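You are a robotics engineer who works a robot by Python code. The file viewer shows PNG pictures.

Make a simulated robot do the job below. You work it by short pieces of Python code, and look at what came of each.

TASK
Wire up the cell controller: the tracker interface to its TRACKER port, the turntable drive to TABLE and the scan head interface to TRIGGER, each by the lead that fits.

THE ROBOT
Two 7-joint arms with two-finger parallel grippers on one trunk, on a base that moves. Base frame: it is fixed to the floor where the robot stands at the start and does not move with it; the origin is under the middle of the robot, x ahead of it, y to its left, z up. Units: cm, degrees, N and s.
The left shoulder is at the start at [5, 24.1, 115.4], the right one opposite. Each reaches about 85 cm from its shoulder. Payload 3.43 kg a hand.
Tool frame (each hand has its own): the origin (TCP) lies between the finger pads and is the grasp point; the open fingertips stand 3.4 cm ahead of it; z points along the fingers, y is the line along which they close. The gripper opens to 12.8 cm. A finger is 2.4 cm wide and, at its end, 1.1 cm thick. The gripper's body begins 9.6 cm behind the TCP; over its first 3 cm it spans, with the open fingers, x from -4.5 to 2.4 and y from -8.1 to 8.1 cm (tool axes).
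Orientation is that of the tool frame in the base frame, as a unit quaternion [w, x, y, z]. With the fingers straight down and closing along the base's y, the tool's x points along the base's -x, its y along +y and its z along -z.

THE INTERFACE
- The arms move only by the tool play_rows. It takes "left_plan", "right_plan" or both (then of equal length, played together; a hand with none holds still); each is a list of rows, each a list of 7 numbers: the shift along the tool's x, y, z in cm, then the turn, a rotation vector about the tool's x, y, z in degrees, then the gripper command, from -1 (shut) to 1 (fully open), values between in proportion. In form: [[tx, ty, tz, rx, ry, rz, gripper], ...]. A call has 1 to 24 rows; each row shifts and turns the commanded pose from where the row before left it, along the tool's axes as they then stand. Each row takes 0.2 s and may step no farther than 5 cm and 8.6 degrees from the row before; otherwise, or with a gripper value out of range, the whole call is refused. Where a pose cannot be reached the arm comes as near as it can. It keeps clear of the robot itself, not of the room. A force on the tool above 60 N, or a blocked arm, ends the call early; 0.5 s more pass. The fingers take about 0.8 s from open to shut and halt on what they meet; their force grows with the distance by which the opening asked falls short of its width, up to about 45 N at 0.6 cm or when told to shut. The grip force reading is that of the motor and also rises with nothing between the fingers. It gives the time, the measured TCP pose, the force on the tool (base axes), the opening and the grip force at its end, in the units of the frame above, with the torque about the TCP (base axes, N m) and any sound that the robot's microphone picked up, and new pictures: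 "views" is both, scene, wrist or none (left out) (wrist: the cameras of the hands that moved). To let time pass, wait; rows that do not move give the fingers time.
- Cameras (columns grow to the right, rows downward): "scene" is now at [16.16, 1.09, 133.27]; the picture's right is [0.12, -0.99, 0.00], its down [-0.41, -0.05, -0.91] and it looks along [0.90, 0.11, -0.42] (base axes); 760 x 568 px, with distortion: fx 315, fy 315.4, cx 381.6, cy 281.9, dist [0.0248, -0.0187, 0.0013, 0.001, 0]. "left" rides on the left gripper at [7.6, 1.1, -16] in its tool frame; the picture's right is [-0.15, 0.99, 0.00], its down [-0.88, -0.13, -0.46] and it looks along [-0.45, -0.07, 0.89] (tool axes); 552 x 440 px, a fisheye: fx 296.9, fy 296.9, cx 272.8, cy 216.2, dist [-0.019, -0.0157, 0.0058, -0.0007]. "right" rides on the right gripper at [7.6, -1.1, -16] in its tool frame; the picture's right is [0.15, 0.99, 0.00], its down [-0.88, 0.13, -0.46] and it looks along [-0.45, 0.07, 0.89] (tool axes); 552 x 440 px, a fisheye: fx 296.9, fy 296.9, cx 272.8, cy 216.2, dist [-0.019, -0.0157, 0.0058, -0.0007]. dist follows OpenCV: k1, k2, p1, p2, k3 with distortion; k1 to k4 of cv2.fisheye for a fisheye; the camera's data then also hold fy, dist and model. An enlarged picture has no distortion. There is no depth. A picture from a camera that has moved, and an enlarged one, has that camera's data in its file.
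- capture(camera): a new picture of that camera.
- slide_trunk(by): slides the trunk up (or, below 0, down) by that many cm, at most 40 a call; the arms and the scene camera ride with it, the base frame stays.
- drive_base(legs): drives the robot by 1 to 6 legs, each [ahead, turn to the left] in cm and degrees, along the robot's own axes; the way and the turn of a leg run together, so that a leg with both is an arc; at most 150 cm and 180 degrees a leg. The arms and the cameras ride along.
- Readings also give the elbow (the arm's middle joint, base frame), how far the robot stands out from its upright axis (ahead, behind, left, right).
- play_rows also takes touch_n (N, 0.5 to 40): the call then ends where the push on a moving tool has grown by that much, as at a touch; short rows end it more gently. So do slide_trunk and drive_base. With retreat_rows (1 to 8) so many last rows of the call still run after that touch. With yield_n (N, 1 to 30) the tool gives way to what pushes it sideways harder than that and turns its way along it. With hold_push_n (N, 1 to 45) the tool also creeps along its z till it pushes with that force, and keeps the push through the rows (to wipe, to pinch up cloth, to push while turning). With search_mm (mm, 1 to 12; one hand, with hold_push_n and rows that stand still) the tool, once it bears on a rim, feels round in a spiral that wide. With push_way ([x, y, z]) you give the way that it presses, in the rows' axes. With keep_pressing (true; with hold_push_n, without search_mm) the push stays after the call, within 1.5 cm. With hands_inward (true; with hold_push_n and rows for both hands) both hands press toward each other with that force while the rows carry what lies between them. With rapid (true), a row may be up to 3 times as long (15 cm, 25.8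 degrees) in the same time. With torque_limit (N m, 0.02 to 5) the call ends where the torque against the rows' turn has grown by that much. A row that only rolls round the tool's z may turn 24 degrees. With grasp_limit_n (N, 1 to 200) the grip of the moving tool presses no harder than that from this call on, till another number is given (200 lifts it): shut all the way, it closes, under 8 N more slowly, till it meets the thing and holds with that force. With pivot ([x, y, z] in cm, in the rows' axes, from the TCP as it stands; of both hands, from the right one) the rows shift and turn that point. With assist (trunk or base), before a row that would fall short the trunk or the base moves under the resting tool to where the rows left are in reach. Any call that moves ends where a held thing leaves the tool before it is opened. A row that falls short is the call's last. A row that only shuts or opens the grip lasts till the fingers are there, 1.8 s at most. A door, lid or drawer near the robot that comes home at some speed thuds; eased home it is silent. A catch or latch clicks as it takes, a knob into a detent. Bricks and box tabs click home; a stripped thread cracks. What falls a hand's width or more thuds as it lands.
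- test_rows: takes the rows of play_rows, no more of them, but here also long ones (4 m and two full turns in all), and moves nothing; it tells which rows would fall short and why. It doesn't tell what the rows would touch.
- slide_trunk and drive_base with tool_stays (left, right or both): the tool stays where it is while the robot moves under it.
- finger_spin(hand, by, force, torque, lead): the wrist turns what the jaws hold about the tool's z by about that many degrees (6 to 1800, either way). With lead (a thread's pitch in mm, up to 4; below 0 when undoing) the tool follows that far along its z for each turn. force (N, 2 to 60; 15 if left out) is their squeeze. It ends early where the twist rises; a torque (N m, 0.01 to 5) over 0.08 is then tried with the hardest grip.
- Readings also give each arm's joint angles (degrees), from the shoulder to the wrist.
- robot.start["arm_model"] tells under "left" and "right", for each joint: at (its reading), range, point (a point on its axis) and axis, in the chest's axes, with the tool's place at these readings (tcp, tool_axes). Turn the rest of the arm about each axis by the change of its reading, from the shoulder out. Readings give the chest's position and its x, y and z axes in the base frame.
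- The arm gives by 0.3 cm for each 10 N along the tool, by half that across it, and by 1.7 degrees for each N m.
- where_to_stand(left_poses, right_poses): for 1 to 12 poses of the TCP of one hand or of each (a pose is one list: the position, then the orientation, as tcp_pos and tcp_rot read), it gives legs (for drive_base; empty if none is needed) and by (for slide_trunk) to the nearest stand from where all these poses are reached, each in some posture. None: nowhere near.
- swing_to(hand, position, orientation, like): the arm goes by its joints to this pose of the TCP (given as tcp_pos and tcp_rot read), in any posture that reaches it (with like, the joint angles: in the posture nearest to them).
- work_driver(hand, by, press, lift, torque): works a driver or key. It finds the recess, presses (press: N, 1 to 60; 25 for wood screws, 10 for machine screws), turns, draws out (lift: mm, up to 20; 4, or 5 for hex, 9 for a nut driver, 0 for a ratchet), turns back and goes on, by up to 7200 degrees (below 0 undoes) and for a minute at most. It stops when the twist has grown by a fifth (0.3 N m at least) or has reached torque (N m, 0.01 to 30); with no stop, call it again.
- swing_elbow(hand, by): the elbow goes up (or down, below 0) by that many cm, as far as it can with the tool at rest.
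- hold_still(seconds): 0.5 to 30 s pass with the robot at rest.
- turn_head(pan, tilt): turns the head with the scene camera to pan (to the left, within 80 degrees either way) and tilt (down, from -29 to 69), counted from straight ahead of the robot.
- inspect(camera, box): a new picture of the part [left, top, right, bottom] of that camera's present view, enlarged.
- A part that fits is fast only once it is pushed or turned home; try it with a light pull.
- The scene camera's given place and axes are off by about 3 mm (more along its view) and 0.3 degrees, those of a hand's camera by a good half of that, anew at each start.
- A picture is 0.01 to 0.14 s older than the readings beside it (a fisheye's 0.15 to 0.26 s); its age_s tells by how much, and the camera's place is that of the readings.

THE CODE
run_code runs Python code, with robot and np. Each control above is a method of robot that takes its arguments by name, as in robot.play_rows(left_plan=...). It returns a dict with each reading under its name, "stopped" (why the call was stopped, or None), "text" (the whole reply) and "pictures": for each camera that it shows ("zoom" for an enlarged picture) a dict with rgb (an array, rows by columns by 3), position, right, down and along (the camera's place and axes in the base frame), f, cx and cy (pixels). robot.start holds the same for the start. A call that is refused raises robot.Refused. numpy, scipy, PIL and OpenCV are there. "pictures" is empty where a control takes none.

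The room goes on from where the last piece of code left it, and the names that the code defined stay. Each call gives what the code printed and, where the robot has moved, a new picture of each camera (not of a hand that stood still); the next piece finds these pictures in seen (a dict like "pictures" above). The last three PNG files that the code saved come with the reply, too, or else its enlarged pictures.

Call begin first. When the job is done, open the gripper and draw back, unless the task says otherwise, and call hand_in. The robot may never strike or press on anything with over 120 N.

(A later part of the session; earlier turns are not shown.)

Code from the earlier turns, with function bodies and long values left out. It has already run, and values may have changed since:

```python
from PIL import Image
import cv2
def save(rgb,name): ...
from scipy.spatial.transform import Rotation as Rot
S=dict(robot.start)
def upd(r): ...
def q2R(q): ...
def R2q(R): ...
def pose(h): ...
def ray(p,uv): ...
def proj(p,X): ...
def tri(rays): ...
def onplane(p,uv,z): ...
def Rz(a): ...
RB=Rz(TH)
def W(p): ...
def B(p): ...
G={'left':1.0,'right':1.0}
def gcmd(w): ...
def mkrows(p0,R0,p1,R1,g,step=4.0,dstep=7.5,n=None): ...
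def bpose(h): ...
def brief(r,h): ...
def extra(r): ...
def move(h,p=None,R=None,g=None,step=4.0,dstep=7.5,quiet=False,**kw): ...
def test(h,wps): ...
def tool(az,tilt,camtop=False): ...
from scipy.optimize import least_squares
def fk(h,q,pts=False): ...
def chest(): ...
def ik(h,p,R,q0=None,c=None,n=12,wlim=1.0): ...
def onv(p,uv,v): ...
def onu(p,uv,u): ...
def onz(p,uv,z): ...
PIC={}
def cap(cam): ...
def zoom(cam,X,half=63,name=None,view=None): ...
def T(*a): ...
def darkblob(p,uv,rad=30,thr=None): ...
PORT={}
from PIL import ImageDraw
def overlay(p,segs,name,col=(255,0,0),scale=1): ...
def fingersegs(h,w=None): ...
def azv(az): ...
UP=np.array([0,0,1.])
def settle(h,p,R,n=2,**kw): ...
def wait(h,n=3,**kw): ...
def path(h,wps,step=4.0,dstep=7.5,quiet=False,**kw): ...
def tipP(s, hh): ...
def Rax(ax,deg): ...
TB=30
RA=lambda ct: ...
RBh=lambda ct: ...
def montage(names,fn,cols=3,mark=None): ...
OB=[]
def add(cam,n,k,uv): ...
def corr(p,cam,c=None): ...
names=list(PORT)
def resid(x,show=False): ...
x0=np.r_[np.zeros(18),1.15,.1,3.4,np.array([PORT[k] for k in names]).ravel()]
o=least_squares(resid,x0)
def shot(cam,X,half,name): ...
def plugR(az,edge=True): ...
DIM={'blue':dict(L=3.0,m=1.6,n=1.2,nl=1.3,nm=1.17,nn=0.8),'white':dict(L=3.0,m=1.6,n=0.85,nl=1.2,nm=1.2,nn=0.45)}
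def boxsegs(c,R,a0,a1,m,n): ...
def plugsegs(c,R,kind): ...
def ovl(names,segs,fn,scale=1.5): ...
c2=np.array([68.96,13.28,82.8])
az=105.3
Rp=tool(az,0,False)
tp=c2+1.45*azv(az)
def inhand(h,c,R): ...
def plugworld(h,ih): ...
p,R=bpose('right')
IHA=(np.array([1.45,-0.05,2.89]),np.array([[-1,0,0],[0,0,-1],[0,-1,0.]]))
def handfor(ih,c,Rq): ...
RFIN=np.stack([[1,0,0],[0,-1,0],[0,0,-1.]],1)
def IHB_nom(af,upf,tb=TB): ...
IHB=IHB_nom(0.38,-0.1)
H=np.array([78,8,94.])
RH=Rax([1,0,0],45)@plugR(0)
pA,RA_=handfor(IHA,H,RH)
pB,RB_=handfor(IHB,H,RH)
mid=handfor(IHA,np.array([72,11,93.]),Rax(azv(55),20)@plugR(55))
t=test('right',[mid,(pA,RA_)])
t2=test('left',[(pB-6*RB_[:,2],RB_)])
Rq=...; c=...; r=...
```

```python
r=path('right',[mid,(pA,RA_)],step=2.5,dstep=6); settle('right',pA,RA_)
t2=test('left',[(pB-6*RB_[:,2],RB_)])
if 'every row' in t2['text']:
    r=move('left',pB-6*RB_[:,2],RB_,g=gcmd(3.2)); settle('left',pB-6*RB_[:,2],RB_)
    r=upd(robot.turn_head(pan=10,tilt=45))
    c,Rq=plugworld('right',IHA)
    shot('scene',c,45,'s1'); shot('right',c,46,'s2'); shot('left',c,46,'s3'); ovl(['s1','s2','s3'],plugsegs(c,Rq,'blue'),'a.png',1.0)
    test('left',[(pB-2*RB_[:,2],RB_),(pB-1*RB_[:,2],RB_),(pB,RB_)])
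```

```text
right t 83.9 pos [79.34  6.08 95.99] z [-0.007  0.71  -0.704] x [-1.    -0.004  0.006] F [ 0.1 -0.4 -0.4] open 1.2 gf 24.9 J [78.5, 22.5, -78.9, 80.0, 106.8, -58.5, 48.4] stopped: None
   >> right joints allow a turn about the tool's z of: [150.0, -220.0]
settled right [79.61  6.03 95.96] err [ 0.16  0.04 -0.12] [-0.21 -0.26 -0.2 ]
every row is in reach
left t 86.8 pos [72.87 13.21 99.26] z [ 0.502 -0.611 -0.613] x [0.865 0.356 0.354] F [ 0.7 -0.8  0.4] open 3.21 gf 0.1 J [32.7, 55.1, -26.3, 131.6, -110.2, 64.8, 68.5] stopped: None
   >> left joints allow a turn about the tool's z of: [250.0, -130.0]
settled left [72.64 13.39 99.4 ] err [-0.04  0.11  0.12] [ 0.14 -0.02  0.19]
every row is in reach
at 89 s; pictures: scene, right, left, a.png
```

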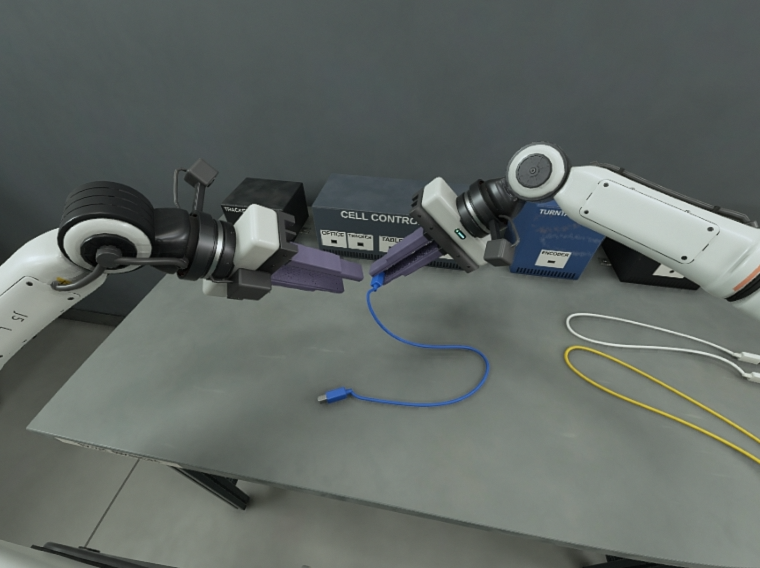

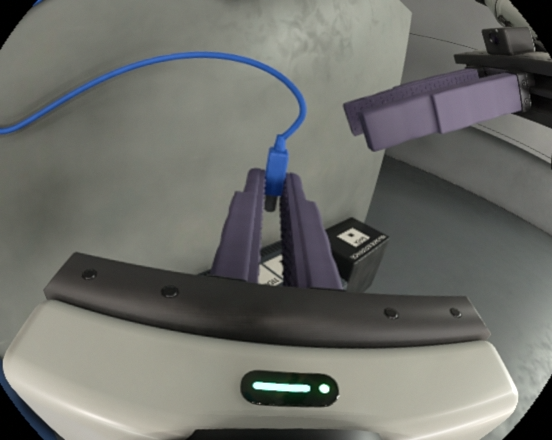

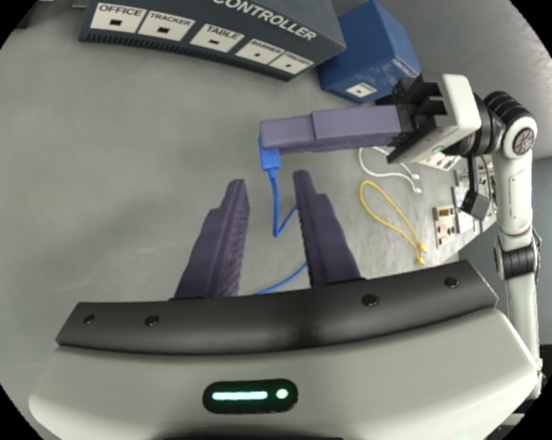

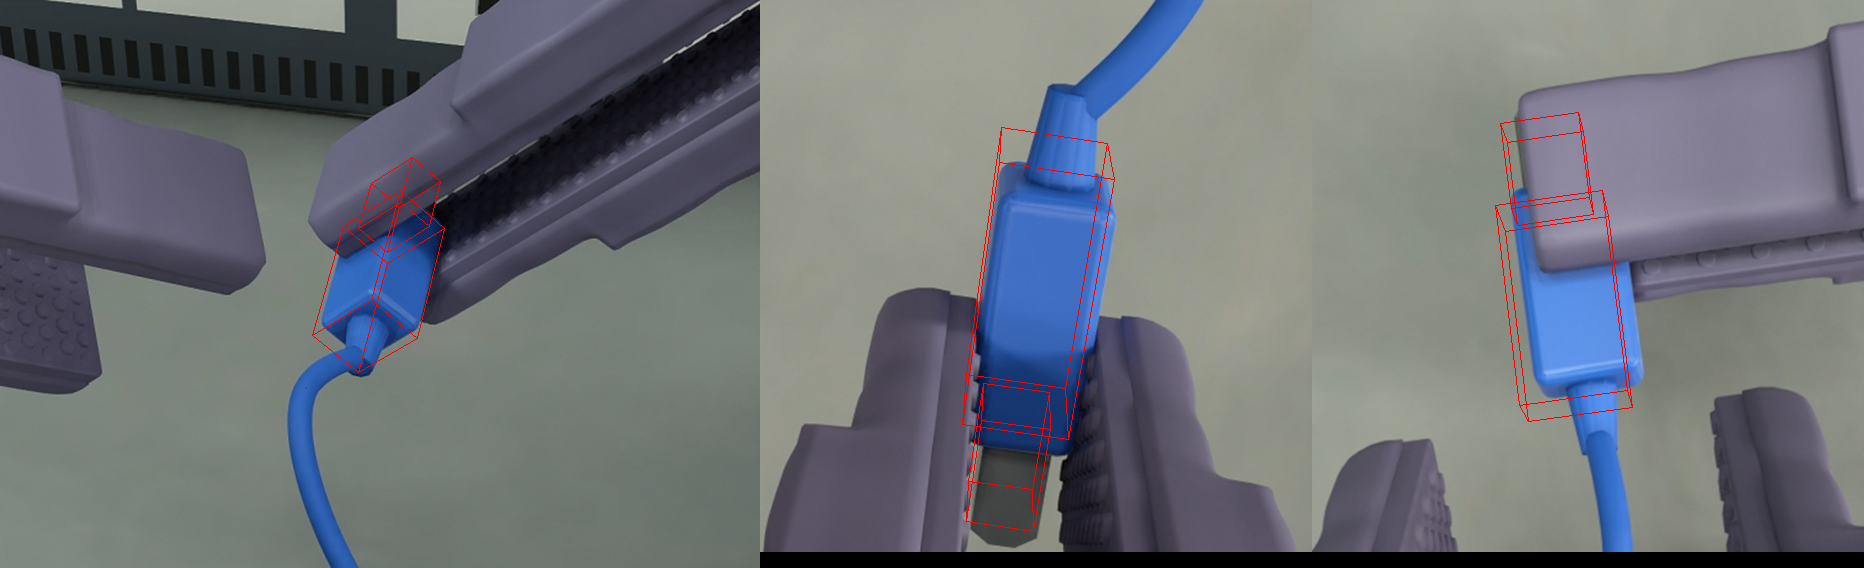

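```python
for n,h in [('s2','right'),('s3','left')]:
    p=PIC[n]; t,R,w=p['poses'][h]; print(n,t,R.T@(B(p['position'])-t),R.T@B(p['along']))
for h in('left','right'):
    p=PIC['tip_'+h]; t,R,w=p['tcp']; p=corr(p,h); print(h,R.T@(B(p['position'])-t),R.T@B(p['along']))
print(c,plugworld('right',IHA)[0])
for i in range(4):
    r=upd(robot.hold_still(seconds=0.7)); print(r['time_s'],bpose('right')[0],bpose('left')[0],S['chest position'],S['robot x, y, heading'])
```

```text
s2 [79.621  6.034 96.   ] [  7.327  -1.043 -15.828] [-0.451  0.065  0.89 ]
s3 [72.632 13.359 99.39 ] [  7.553   1.242 -15.678] [-0.442 -0.061  0.895]
left [  7.424   1.199 -15.756] [-0.442 -0.064  0.895]
right [  7.31   -1.082 -15.622] [-0.451  0.066  0.89 ]
[78.188  8.04  93.907] [78.188  8.04  93.907]
89.6 [79.621  6.034 96.   ] [72.632 13.359 99.39 ] [25.56, 10.0, 115.1] [25.14, 9.74, 21.1]
90.3 [79.621  6.034 96.   ] [72.636 13.369 99.39 ] [25.56, 10.0, 115.1] [25.14, 9.74, 21.1]
91.0 [79.621  6.034 96.   ] [72.636 13.369 99.39 ] [25.56, 10.0, 115.1] [25.14, 9.74, 21.1]
91.7 [79.621  6.034 96.   ] [72.636 13.369 99.39 ] [25.56, 10.0, 115.1] [25.14, 9.74, 21.1]
at 92 s; pictures: scene
```

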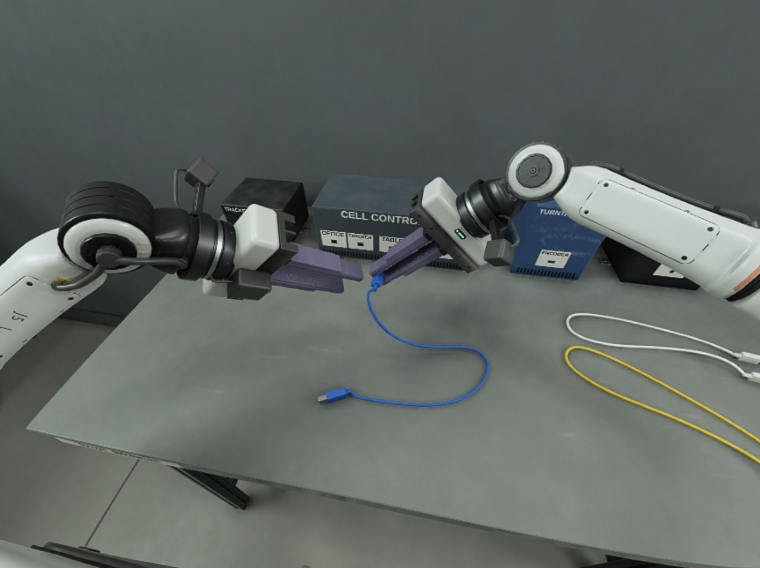

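```python
SAMP={'left':[],'right':[]}
def camaxes(p): return RB.T@np.stack([p['right'],p['down'],p['along']],1)
def logsamp(h,p):
    t,R=bpose(h); SAMP[h].append((R.T@(B(p['position'])-t),R.T@camaxes(p)))
rs=np.random.RandomState(1); off=np.zeros(3)
for i in range(12):
    new=rs.uniform(-1.5,1.5,3) if i<11 else np.zeros(3); d=new-off; off=new
    pl={h+'_plan':[[*map(float,bpose(h)[1].T@d/2),0,0,0,G[h]]]*2+[[0,0,0,0,0,0,G[h]]] for h in('left','right')}
    r=upd(robot.play_rows(**pl))
    for h in('left','right'): logsamp(h,cap(h))
for h in SAMP:
    a=np.array([s[0] for s in SAMP[h]]); print(h);print(a, a.mean(0),a.std(0))
    Rm_=Rot.from_matrix([s[1] for s in SAMP[h]]); m=Rm_.mean(); print(m.as_matrix().T,np.degrees((m.inv()*Rm_).as_rotvec()).std(0))
```

```text
left
[[  7.511   1.062 -16.017]
 [  7.545   1.173 -15.904]
 [  7.535   1.065 -16.099]
 [  7.333   1.067 -16.021]
 [  7.547   1.132 -15.934]
 [  7.321   0.945 -16.109]
 [  7.458   0.945 -16.051]
 [  7.584   1.063 -15.959]
 [  7.647   1.082 -16.026]
 [  7.627   1.081 -16.006]
 [  7.711   1.214 -16.196]
 [  7.575   0.916 -16.186]] [  7.533   1.062 -16.042] [0.112 0.087 0.088]
[[-0.146  0.989 -0.   ]
 [-0.881 -0.13  -0.456]
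 [-0.451 -0.066  0.89 ]] [0.097 0.092 0.075]
right
[[  7.533  -1.112 -15.793]
 [  7.363  -0.939 -16.014]
 [  7.599  -1.021 -16.045]
 [  7.363  -0.87  -15.736]
 [  7.462  -1.12  -15.917]
 [  7.425  -1.054 -15.851]
 [  7.52   -1.032 -15.942]
 [  7.484  -1.097 -15.866]
 [  7.553  -1.169 -15.924]
 [  7.462  -0.997 -15.963]
 [  7.453  -0.966 -16.075]
 [  7.511  -0.949 -15.802]] [  7.477  -1.027 -15.911] [0.069 0.084 0.101]
[[ 0.148  0.989  0.002]
 [-0.88   0.132 -0.456]
 [-0.451  0.066  0.89 ]] [0.063 0.038 0.071]
at 103 s; pictures: scene
```

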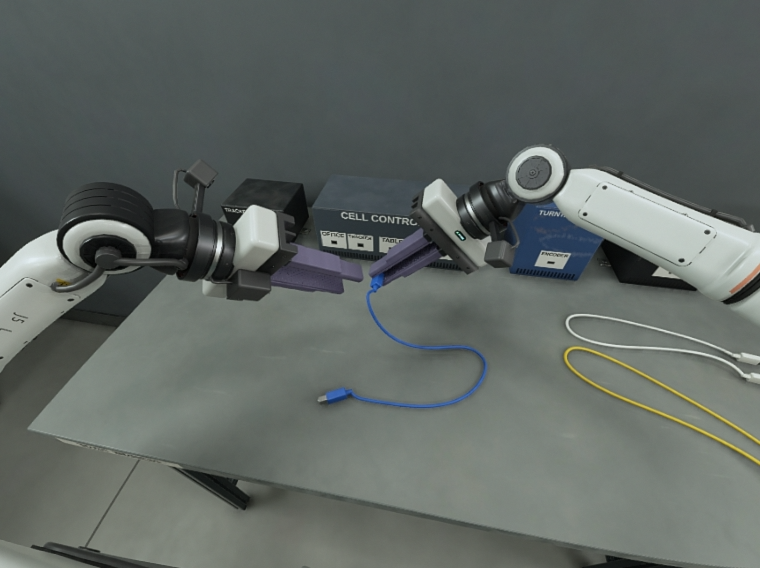

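```python
T0={'left':np.array([7.56,1.08,-16.02]),'right':np.array([7.52,-1.06,-15.94])}
A0={h:Rot.from_matrix([s[1] for s in SAMP[h]]).mean().as_matrix() for h in SAMP}
def frompic(h,p):
    R=Rot.from_matrix(camaxes(p)@A0[h].T).as_matrix(); return B(p['position'])-R@T0[h],R
CACHE={}
def rpose(h):
    p,R=pose(h); return B(p),RB.T@R
def bpose(h):
    key=(tuple(S[h+'_tcp_pos']),tuple(S[h+'_tcp_rot']))
    if CACHE.get(h,(None,))[0]!=key:
        p=cap(h); CACHE[h]=((tuple(S[h+'_tcp_pos']),tuple(S[h+'_tcp_rot'])),frompic(h,p))
    return CACHE[h][1][0].copy(),CACHE[h][1][1].copy()
# undo the earlier correction on the tip pictures' stored data is not needed: they were stored raw
for h in('left','right'):
    p=PIC['tip_'+h]; p['tcp']=frompic(h,p)+(p['tcp'][2],)
o=least_squares(resid,x0); e=resid(o.x); print('rms',np.sqrt((e[:2*len(OB)]**2).mean())*0.04, np.abs(e[:2*len(OB)]).max()*0.04)
print(o.x[:18].reshape(3,6),o.x[18:21])
CAL={'scene':o.x[0:6].copy(),'left':o.x[6:12].copy(),'right':o.x[12:18].copy()}
for k,X in zip(names,o.x[21:].reshape(-1,3)): PORT[k]=X.copy(); print(k,X.round(2))
IHA=(np.array([1.45,0,2.89]),IHA[1])
c,Rq=plugworld('right',IHA); print(c,bpose('right')[0],bpose('left')[0])
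shot('scene',c,45,'s1'); shot('right',c,46,'s2'); shot('left',c,46,'s3'); ovl(['s1','s2','s3'],plugsegs(c,Rq,'blue'),'a.png',1.0)
```

```text
rms 0.029319247715554414 0.08435048759938531
[[-0.101 -0.075  0.471 -0.107 -0.021 -0.191]
 [ 0.12  -0.058  0.278  0.687  0.116  0.009]
 [-0.111 -0.068  0.238 -0.125  0.281 -0.077]] [1.15  0.098 3.406]
DATA [97.81 40.19 86.54]
TRACKER [95.95 15.24 86.51]
TABLE [95.99  8.23 86.5 ]
TRIGGER [96.04 -4.74 86.49]
ENCODER [ 97.27 -24.78  86.43]
SYNC [ 98.29 -47.72  86.46]
OFFICE [95.93 21.24 86.49]
BARRIER [95.97  1.23 86.53]
[78.148  8.19  94.034] [79.606  6.145 96.07 ] [72.553 13.539 99.494]
at 103 s; pictures: a.png
```

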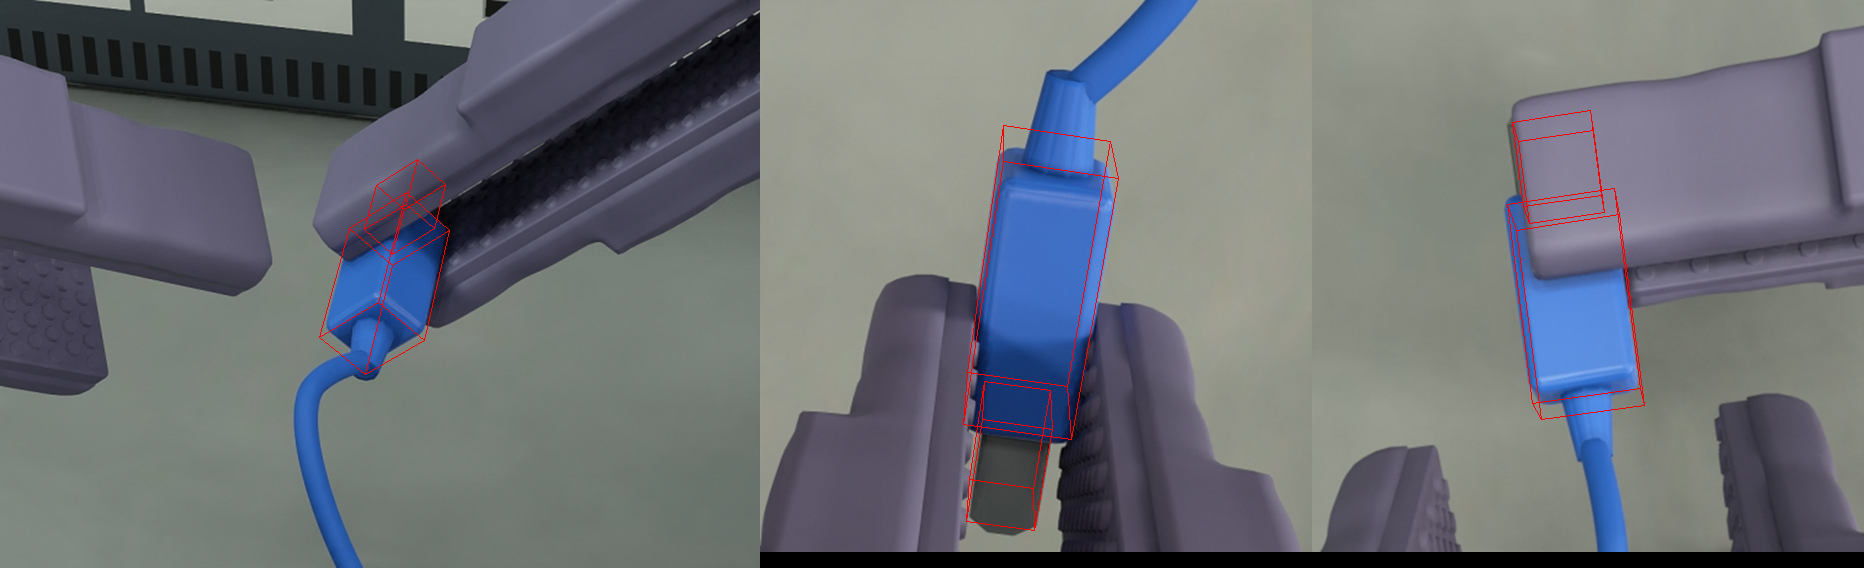

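```python
IHA=(np.array([1.36,0,2.89]),IHA[1])
IHB=IHB_nom(0.28,-0.1)
c,Rq=plugworld('right',IHA); pB,RB_=handfor(IHB,c,Rq)
r=move('left',pB-2.5*RB_[:,2],RB_,step=1,quiet=True); settle('left',pB-2.5*RB_[:,2],RB_)
c,Rq=plugworld('right',IHA); pB,RB_=handfor(IHB,c,Rq)
r=move('left',pB,RB_,step=0.3,touch_n=3)
c,Rq=plugworld('right',IHA); pB,RB_=handfor(IHB,c,Rq); print(bpose('left')[0]-pB)
shot('scene',c,45,'s1'); shot('right',c,46,'s2'); shot('left',c,46,'s3'); montage(['s1','s2','s3'],'a.png')
```

```text
settled left [74.47 11.41 97.1 ] err [-0.09  0.11 -0.08] [ 0.28  0.05 -0.04]
left t 107.0 pos [75.84  9.83 95.48] z [ 0.503 -0.609 -0.613] x [0.864 0.356 0.355] F [-0.2 -0.1 -0.6] open 3.21 gf 0.0 J [33.7, 45.3, -33.7, 124.6, -120.2, 64.2, 67.1] stopped: None
   >> left joints allow a turn about the tool's z of: [260.0, -140.0]
[ 0.017  0.065 -0.171]
at 107 s; pictures: scene, left
```

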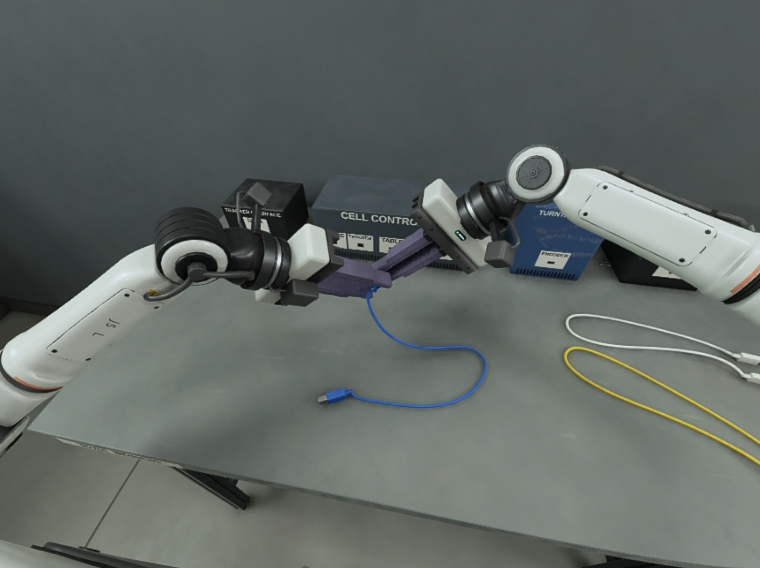

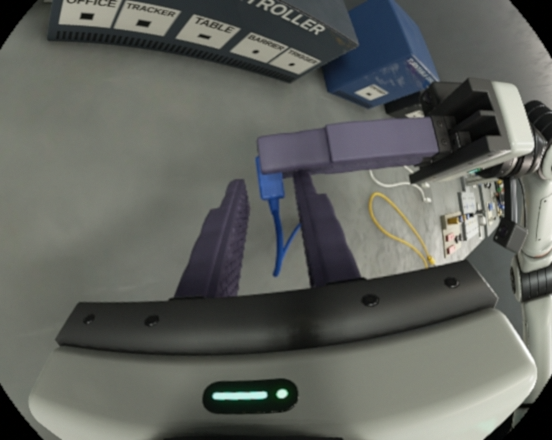

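View /workdir/runs/start0/a.png

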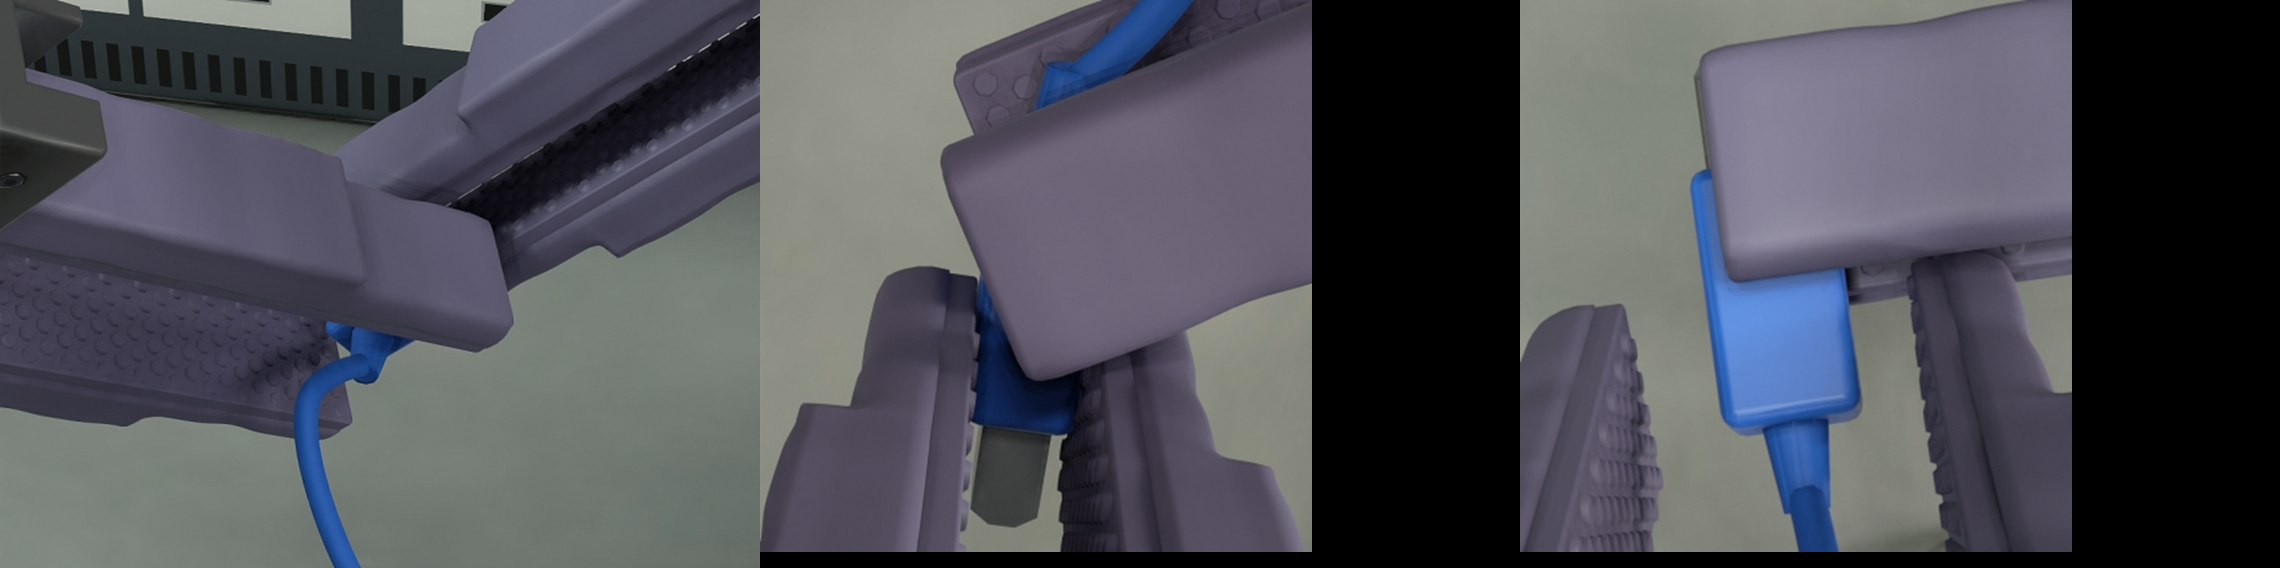

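```python
c,Rq=plugworld('right',IHA); pB,RB_=handfor(IHB,c,Rq)
r=move('left',pB,RB_,step=0.3,quiet=True); print(RB_.T@(bpose('left')[0]-pB))
G['left']=-1
r=wait('left',1,grasp_limit_n=200 if False else 40); r=wait('left',3); brief(r,'left'); brief(r,'right')
c,Rq=plugworld('right',IHA); IHB1=inhand('left',c,Rq); print(IHB1)
if 1.3<S['left_opening']<1.8:
    G['right']=gcmd(3.0); r=wait('right',1); r=wait('right',2); brief(r,'right')
    p,R=bpose('right'); r=move('right',p-7*R[:,2],R,step=1.0)
    brief(r,'left')
    c,Rq=plugworld('left',IHB1)
    shot('scene',c,45,'s1'); shot('right',c,46,'s2'); shot('left',c,46,'s3'); ovl(['s1','s2','s3'],plugsegs(c,Rq,'blue'),'a.png',1.0)
```

```text
[-0.034  0.163  0.111]
left t 109.4 pos [75.85  9.48 95.72] z [ 0.503 -0.605 -0.617] x [0.864 0.358 0.354] F [1.  1.8 0.1] open 1.47 gf 40.0 J [34.3, 44.9, -33.9, 124.7, -120.5, 65.0, 67.7] stopped: None
right t 109.4 pos [79.68  6.06 96.18] z [-0.004  0.712 -0.703] x [-1.    -0.004  0.002] F [ 0.3 -2.7  2.5] open 1.19 gf 25.5 J [79.0, 22.4, -78.0, 79.9, 106.7, -59.3, 48.7] stopped: None
(array([ 1.079, -0.116,  3.035]), array([[ 0.865, -0.002, -0.502],
       [ 0.002,  1.   , -0.001],
       [ 0.502, -0.001,  0.865]]))
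right t 110.7 pos [79.53  5.95 95.96] z [-0.003  0.709 -0.706] x [-1.    -0.002  0.003] F [-0.7 -0.2  0.7] open 2.99 gf 0.1 J [79.1, 22.3, -78.2, 80.1, 106.4, -59.1, 49.2] stopped: None
right t 112.6 pos [ 79.58   1.15 101.19] z [-0.001  0.709 -0.705] x [-1.    -0.001  0.001] F [0.1 0.1 0.3] open 2.99 gf 0.1 J [82.3, 29.2, -74.0, 83.5, 110.2, -65.8, 48.7] stopped: None
   >> right joints allow a turn about the tool's z of: [150.0, -220.0]
left t 112.6 pos [75.83  9.49 95.75] z [ 0.503 -0.607 -0.615] x [0.864 0.358 0.354] F [ 0.5 -0.7  0. ] open 1.47 gf 39.2 J [34.2, 45.0, -33.8, 124.8, -120.4, 64.9, 67.7] stopped: None
at 113 s; pictures: scene, right, left, a.png
```

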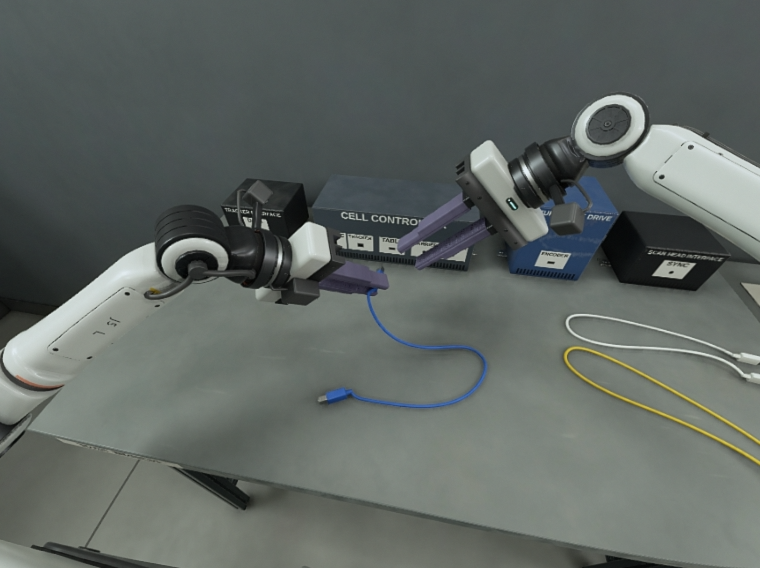

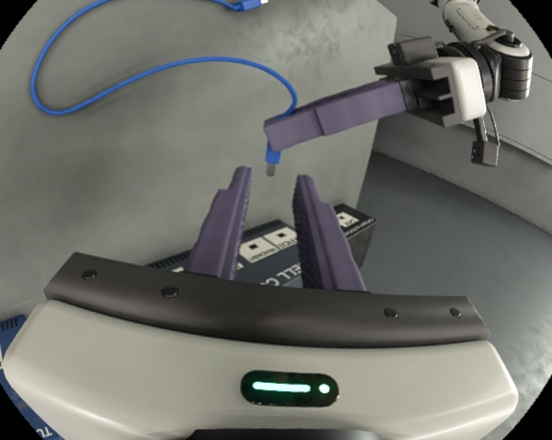

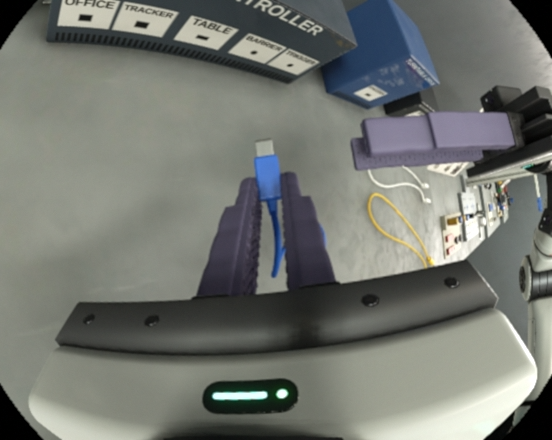

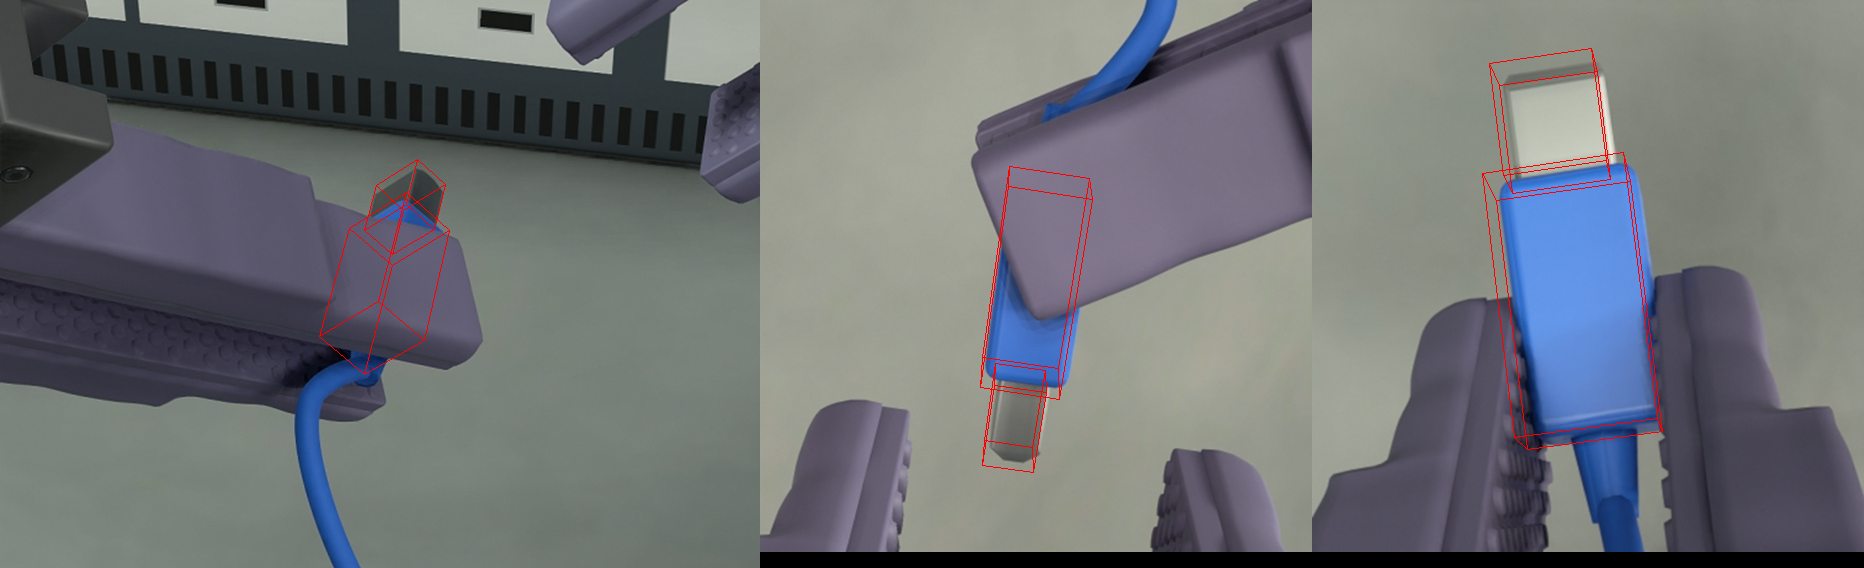

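```python
DIM['blue'].update(L=2.86,m=1.5,n=1.2,nl=1.2,nm=1.15,nn=0.8)
IHB1=(np.array([1.04,0.0,3.01]),IHB[1])
def viewpose(k,dv=-17,du=-12,z=89.5,tilt=50):
    tp=np.array([PORT[k][0]+du,PORT[k][1]+dv,z]); az=np.degrees(np.arctan2(-dv,-du)); return tp,tool(az,tilt)
vp,vR=viewpose('TRACKER')
def plugat(k,gap,kind,dv=0,dz=0):
    d=DIM[kind]; return PORT[k]+np.array([-(gap+d['L']/2+d['nl']),dv,dz])
p1,R1=handfor(IHB1,plugat('TRACKER',4,'blue',dz=2),RFIN); p2,R2=handfor(IHB1,plugat('TRACKER',1,'blue'),RFIN)
pr,Rr=bpose('right')
test('right',[(pr+[0,-8,0],Rr),(vp+[0,0,4],vR),(vp,vR)])
r=move('right',pr+[0,-8,0],Rr,quiet=True)
r=path('left',[(p1,R1),(p2,R2)],step=2,dstep=5); settle('left',p2,R2)
t=test('right',[(vp+[0,0,4],vR),(vp,vR)])
if 'every' in t['text']: r=path('right',[(vp+[0,0,4],vR,gcmd(7)),(vp,vR)])
def socksegs(k,w,h): 
    P=PORT[k]; return [[P+np.array([0,i*w/2,j*h/2]) for i,j in [(1,1),(1,-1),(-1,-1),(-1,1),(1,1)]]]
SOCK={'blue':(1.3,0.92),'white':(1.35,0.6),'yellow':(0.78,0.78)}
def look(k,ih,kind,h='left',cams=('left','right'),fn='a.png',draw=True):
    wait(h,1); c,Rq=plugworld(h,ih); d=DIM[kind]; tip=c+Rq[:,0]*(d['L']/2+d['nl'])
    print('tip-socket',(tip-PORT[k]).round(2),'axis',Rq[:,0].round(3))
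    for cam in cams: shot(cam,(tip+c+PORT[k])/3,46,'v_'+cam)
    ovl(['v_'+cam for cam in cams],(plugsegs(c,Rq,kind)+socksegs(k,*SOCK[kind])) if draw else [],fn,1.7 if len(cams)==2 else 1.0)
look('TRACKER',IHB1,'blue')
```

```text
every row is in reach
left t 116.0 pos [90.07 15.51 88.7 ] z [ 0.502  0.001 -0.865] x [ 0.865 -0.003  0.502] F [ 0.5  0.  -0.2] open 1.47 gf 39.7 J [60.3, 27.1, -58.0, 87.1, -140.4, 84.1, 47.4] stopped: None
   >> left joints allow a turn about the tool's z of: [240.0, -140.0]
settled left [89.78 15.19 88.75] err [-0.14 -0.05  0.15] [-0.41 -0.06  0.3 ]
every row is in reach
right t 120.0 pos [83.68 -1.54 89.63] z [ 0.445  0.622 -0.644] x [-0.368 -0.529 -0.765] F [-0.2 -0.1 -0.5] open 6.99 gf 0.1 J [70.7, 36.9, -83.5, 98.4, 66.1, -37.5, 9.8] stopped: None
   >> right joints allow a turn about the tool's z of: [210.0, -350.0]
tip-socket [-1.14 -0.04  0.17] axis [1.    0.005 0.001]
at 120 s; pictures: scene, right, left, a.png
```

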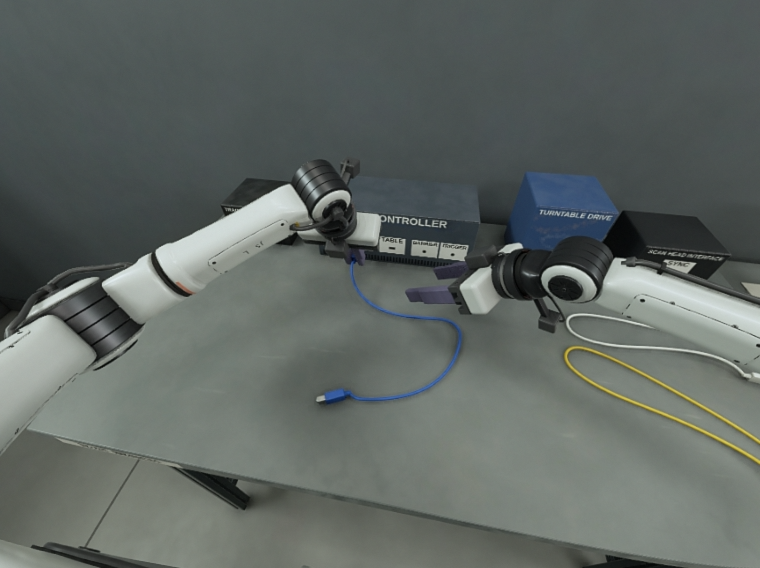

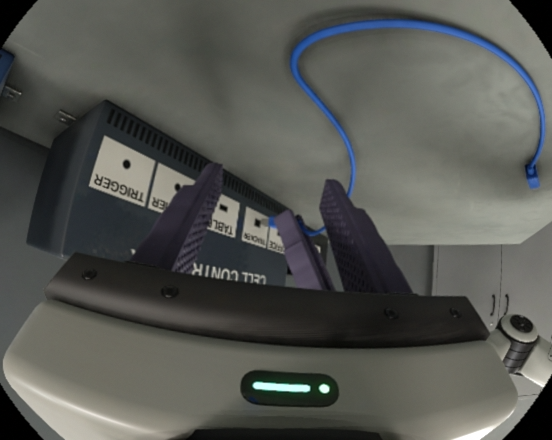

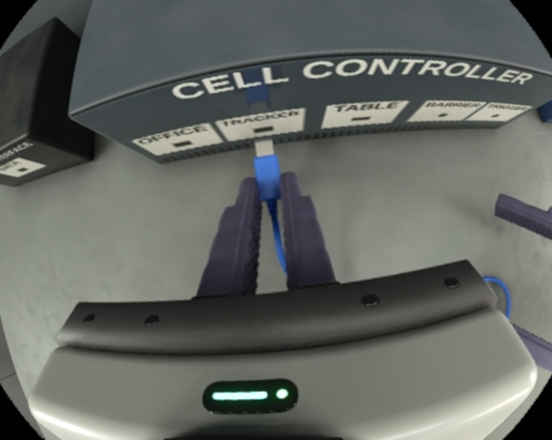

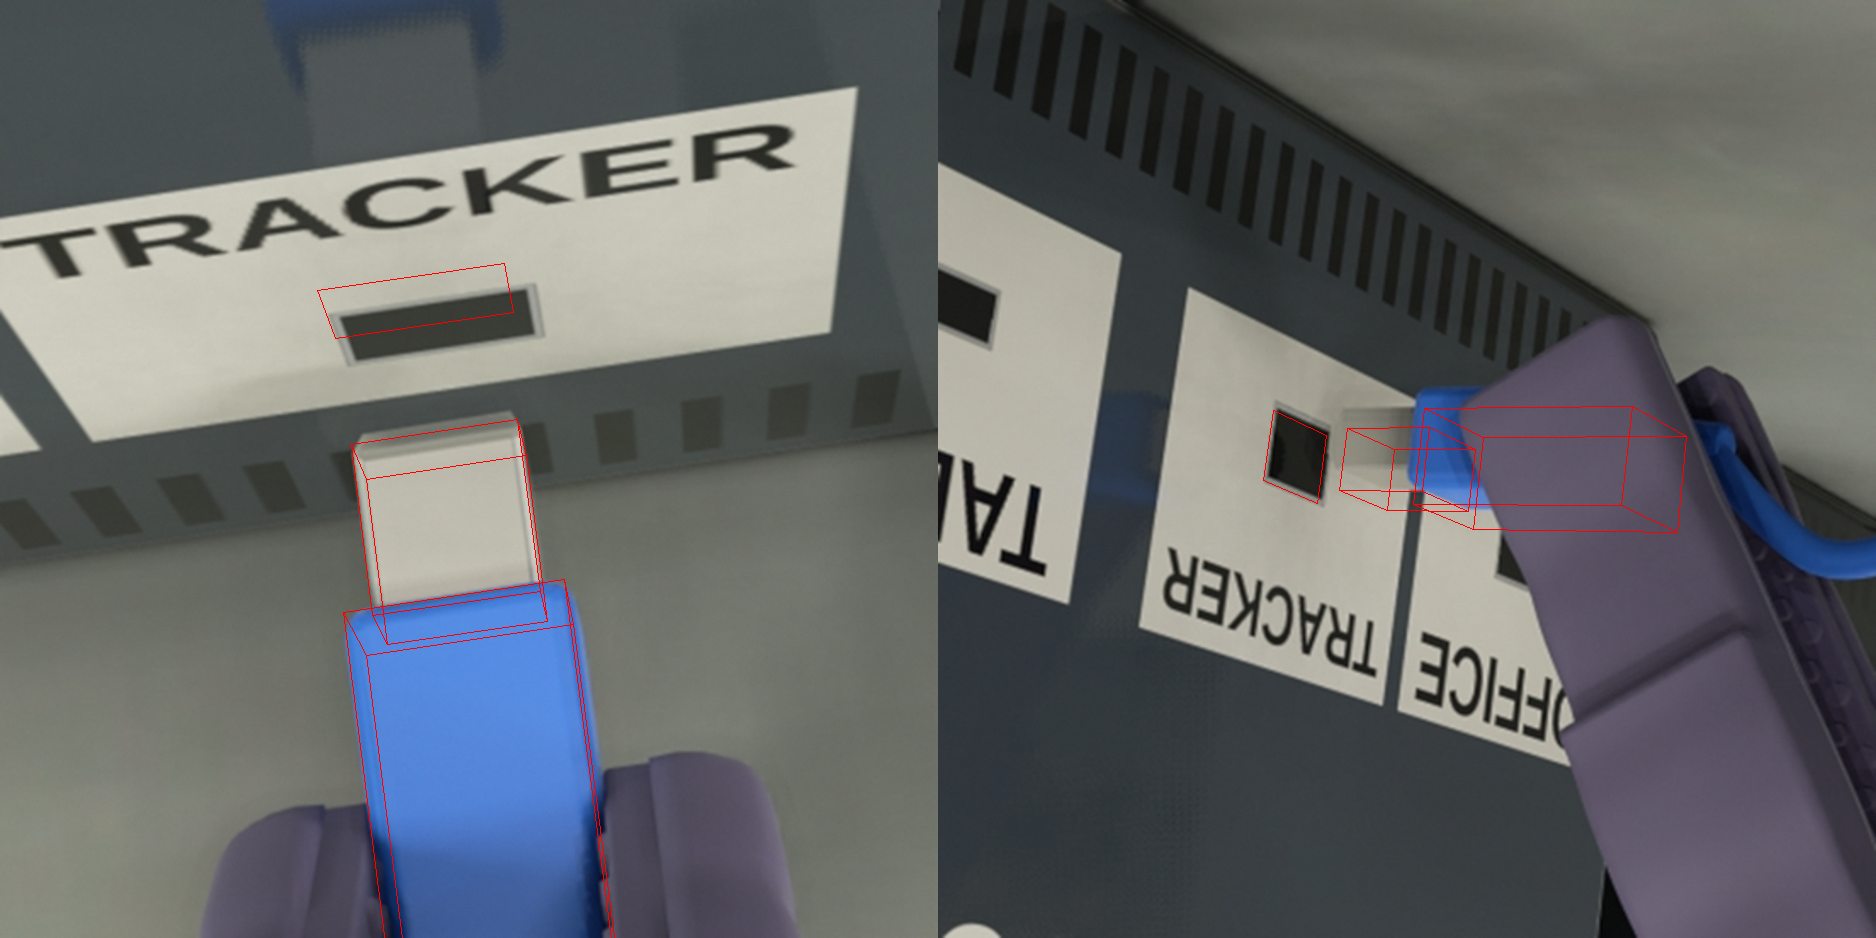

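```python
def sockpix(p,k):
    uv=proj(p,W(PORT[k])); g=cv2.cvtColor(np.asarray(p['rgb']).astype(np.uint8),cv2.COLOR_RGB2GRAY)
    x,y=map(int,uv); sub=g[max(0,y-60):y+60,max(0,x-80):x+80]; t=(np.percentile(sub,90)+np.percentile(sub,1))/2
    n,lab,st,ce=cv2.connectedComponentsWithStats((g<t).astype(np.uint8))
    best=min([i for i in range(1,n) if 300<st[i,4]<6000],key=lambda i:np.linalg.norm(ce[i]-uv))
    return ce[best],uv
for i in range(8):
    if i>0:
        d=np.array([0,0,0.3 if i%2 else -0.3]) if i<5 else np.array([-0.3 if i%2 else 0.3,0,0])
        upd(robot.play_rows(left_plan=[[*map(float,bpose('left')[1].T@d),0,0,0,-1],[0,0,0,0,0,0,-1],[0,0,0,0,0,0,-1]]))
    p=shot('left',PORT['TRACKER'],46,'t'); a,b=sockpix(p,'TRACKER')
    o_,d_=ray(p,a); e=B(W(PORT['TRACKER'])-o_); dd=B(d_); perp=e-dd*(e@dd)
    print('raw',rpose('left')[0].round(2),'cam',bpose('left')[0].round(2),'needed shift',perp.round(2),'J',S['left_joint angles'],S['chest position'])
```

```text
raw [89.97 15.24 88.6 ] cam [89.78 15.19 88.76] needed shift [0.16 0.12 0.07] J [60.5, 27.0, -57.7, 87.6, -140.2, 84.6, 48.2] [25.53, 9.91, 115.34]
raw [89.99 15.25 88.87] cam [89.99 15.33 88.9 ] needed shift [0.07 0.04 0.03] J [60.8, 26.9, -57.6, 87.4, -140.0, 84.8, 48.0] [25.54, 9.91, 115.34]
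raw [89.88 15.19 88.71] cam [89.87 15.23 88.65] needed shift [0.14 0.07 0.06] J [60.5, 27.0, -57.7, 87.6, -140.2, 84.7, 48.2] [25.54, 9.91, 115.34]
raw [89.94 15.21 89.16] cam [89.99 15.08 88.95] needed shift [0.02 0.16 0.02] J [60.9, 26.8, -57.6, 87.6, -140.1, 85.1, 48.2] [25.54, 9.91, 115.34]
raw [89.94 15.13 88.8 ] cam [89.96 15.15 88.53] needed shift [0.11 0.09 0.05] J [60.6, 26.8, -57.8, 87.5, -140.3, 84.7, 48.2] [25.53, 9.91, 115.34]
raw [89.75 15.11 88.7 ] cam [89.67 15.05 88.66] needed shift [0.13 0.15 0.06] J [60.4, 27.0, -57.8, 88.0, -140.3, 84.9, 48.5] [25.54, 9.91, 115.34]
raw [90.08 14.95 88.64] cam [90.08 15.11 88.65] needed shift [0.03 0.06 0.02] J [60.7, 26.6, -57.8, 87.2, -140.3, 84.6, 48.2] [25.53, 9.91, 115.34]
raw [89.65 15.12 88.65] cam [89.62 15.04 88.53] needed shift [0.19 0.2  0.09] J [60.4, 27.1, -57.8, 88.2, -140.3, 84.9, 48.6] [25.54, 9.91, 115.34]
at 125 s; pictures: scene, 304_zoom.png, 309_zoom.png, 314_zoom.png
```

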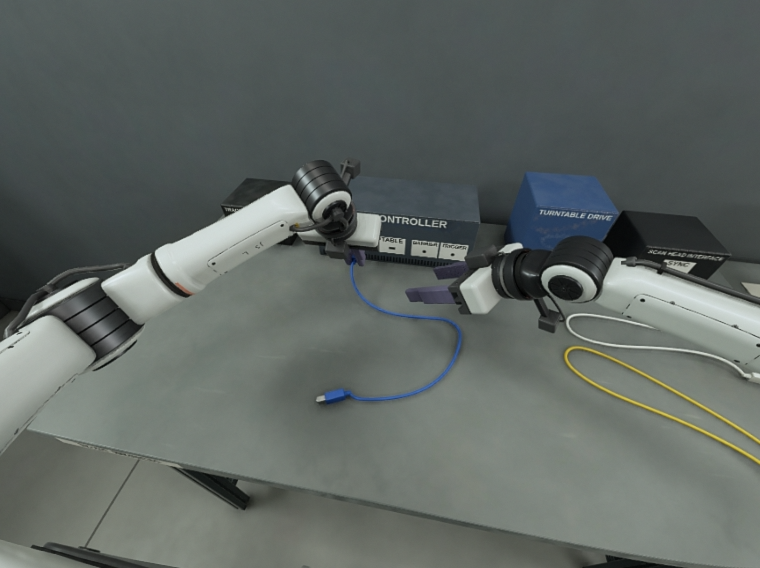

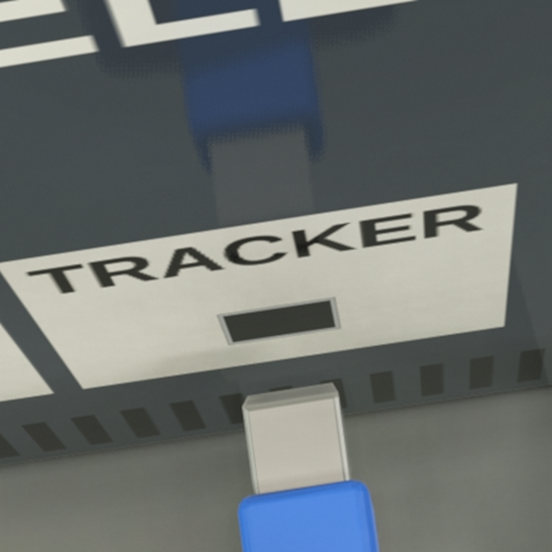

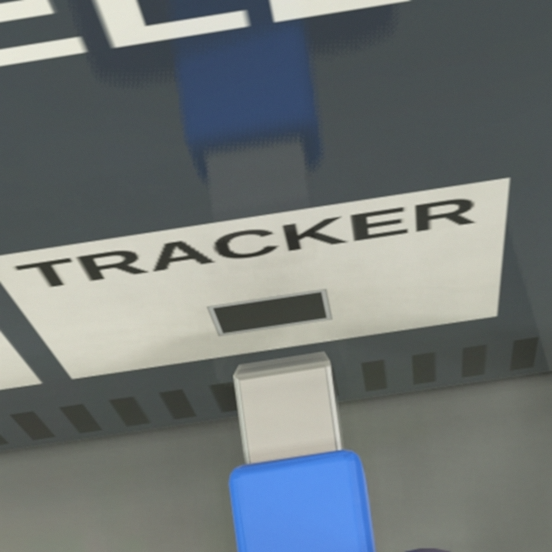

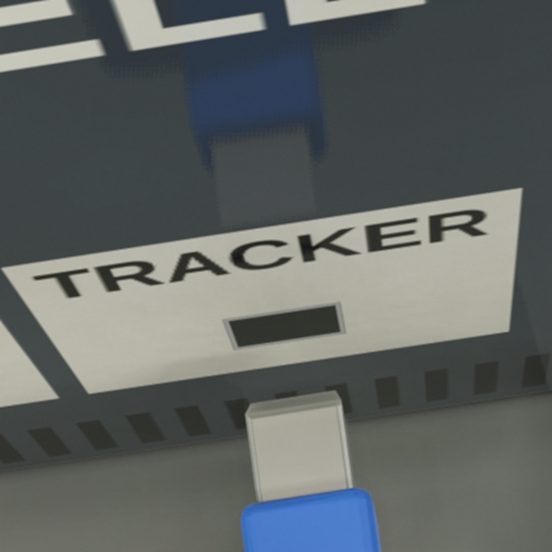

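```python
def bpose(h):
    key=(tuple(S[h+'_tcp_pos']),tuple(S[h+'_tcp_rot']))
    if CACHE.get(h,(None,))[0]!=key:
        p=cap(h); a,Ra=frompic(h,p); b,Rb=rpose(h)
        CACHE[h]=((tuple(S[h+'_tcp_pos']),tuple(S[h+'_tcp_rot'])),((a+b)/2,Rot.from_matrix([Ra,Rb]).mean().as_matrix()))
    return CACHE[h][1][0].copy(),CACHE[h][1][1].copy()
CACHE.clear()
def nudge(h,d,step=0.3,quiet=True,hold=2,**kw):
    d=np.array(d,float); R=bpose(h)[1]; n=max(1,int(np.ceil(np.linalg.norm(d)/step)))
    r=upd(robot.play_rows(**{h+'_plan':[[*map(float,R.T@d/n),0,0,0,G[h]]]*n+[[0,0,0,0,0,0,G[h]]]*hold},**kw))
    if not quiet or r['stopped']: brief(r,h); extra(r)
    return r
def look2(k,cams=('left','right'),half=34,X=None,fn='a.png'):
    for cam in cams: shot(cam,PORT[k]+[-0.8,0,0] if X is None else X,half,'v_'+cam)
    ims=[cv2.resize(np.asarray(PIC['v_'+c]['rgb']).astype(np.uint8),None,fx=1.5,fy=1.5,interpolation=cv2.INTER_CUBIC) for c in cams]
    Hh=max(i.shape[0] for i in ims); ims=[np.pad(i,((0,Hh-i.shape[0]),(0,0),(0,0))) for i in ims]
    save(np.hstack(ims),fn)
nudge('left',[0.8,-0.05,0.08]); print(bpose('left')[0]); look2('TRACKER')
```

```text
[90.459 15.058 88.786]
at 126 s; pictures: scene, left, a.png
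```

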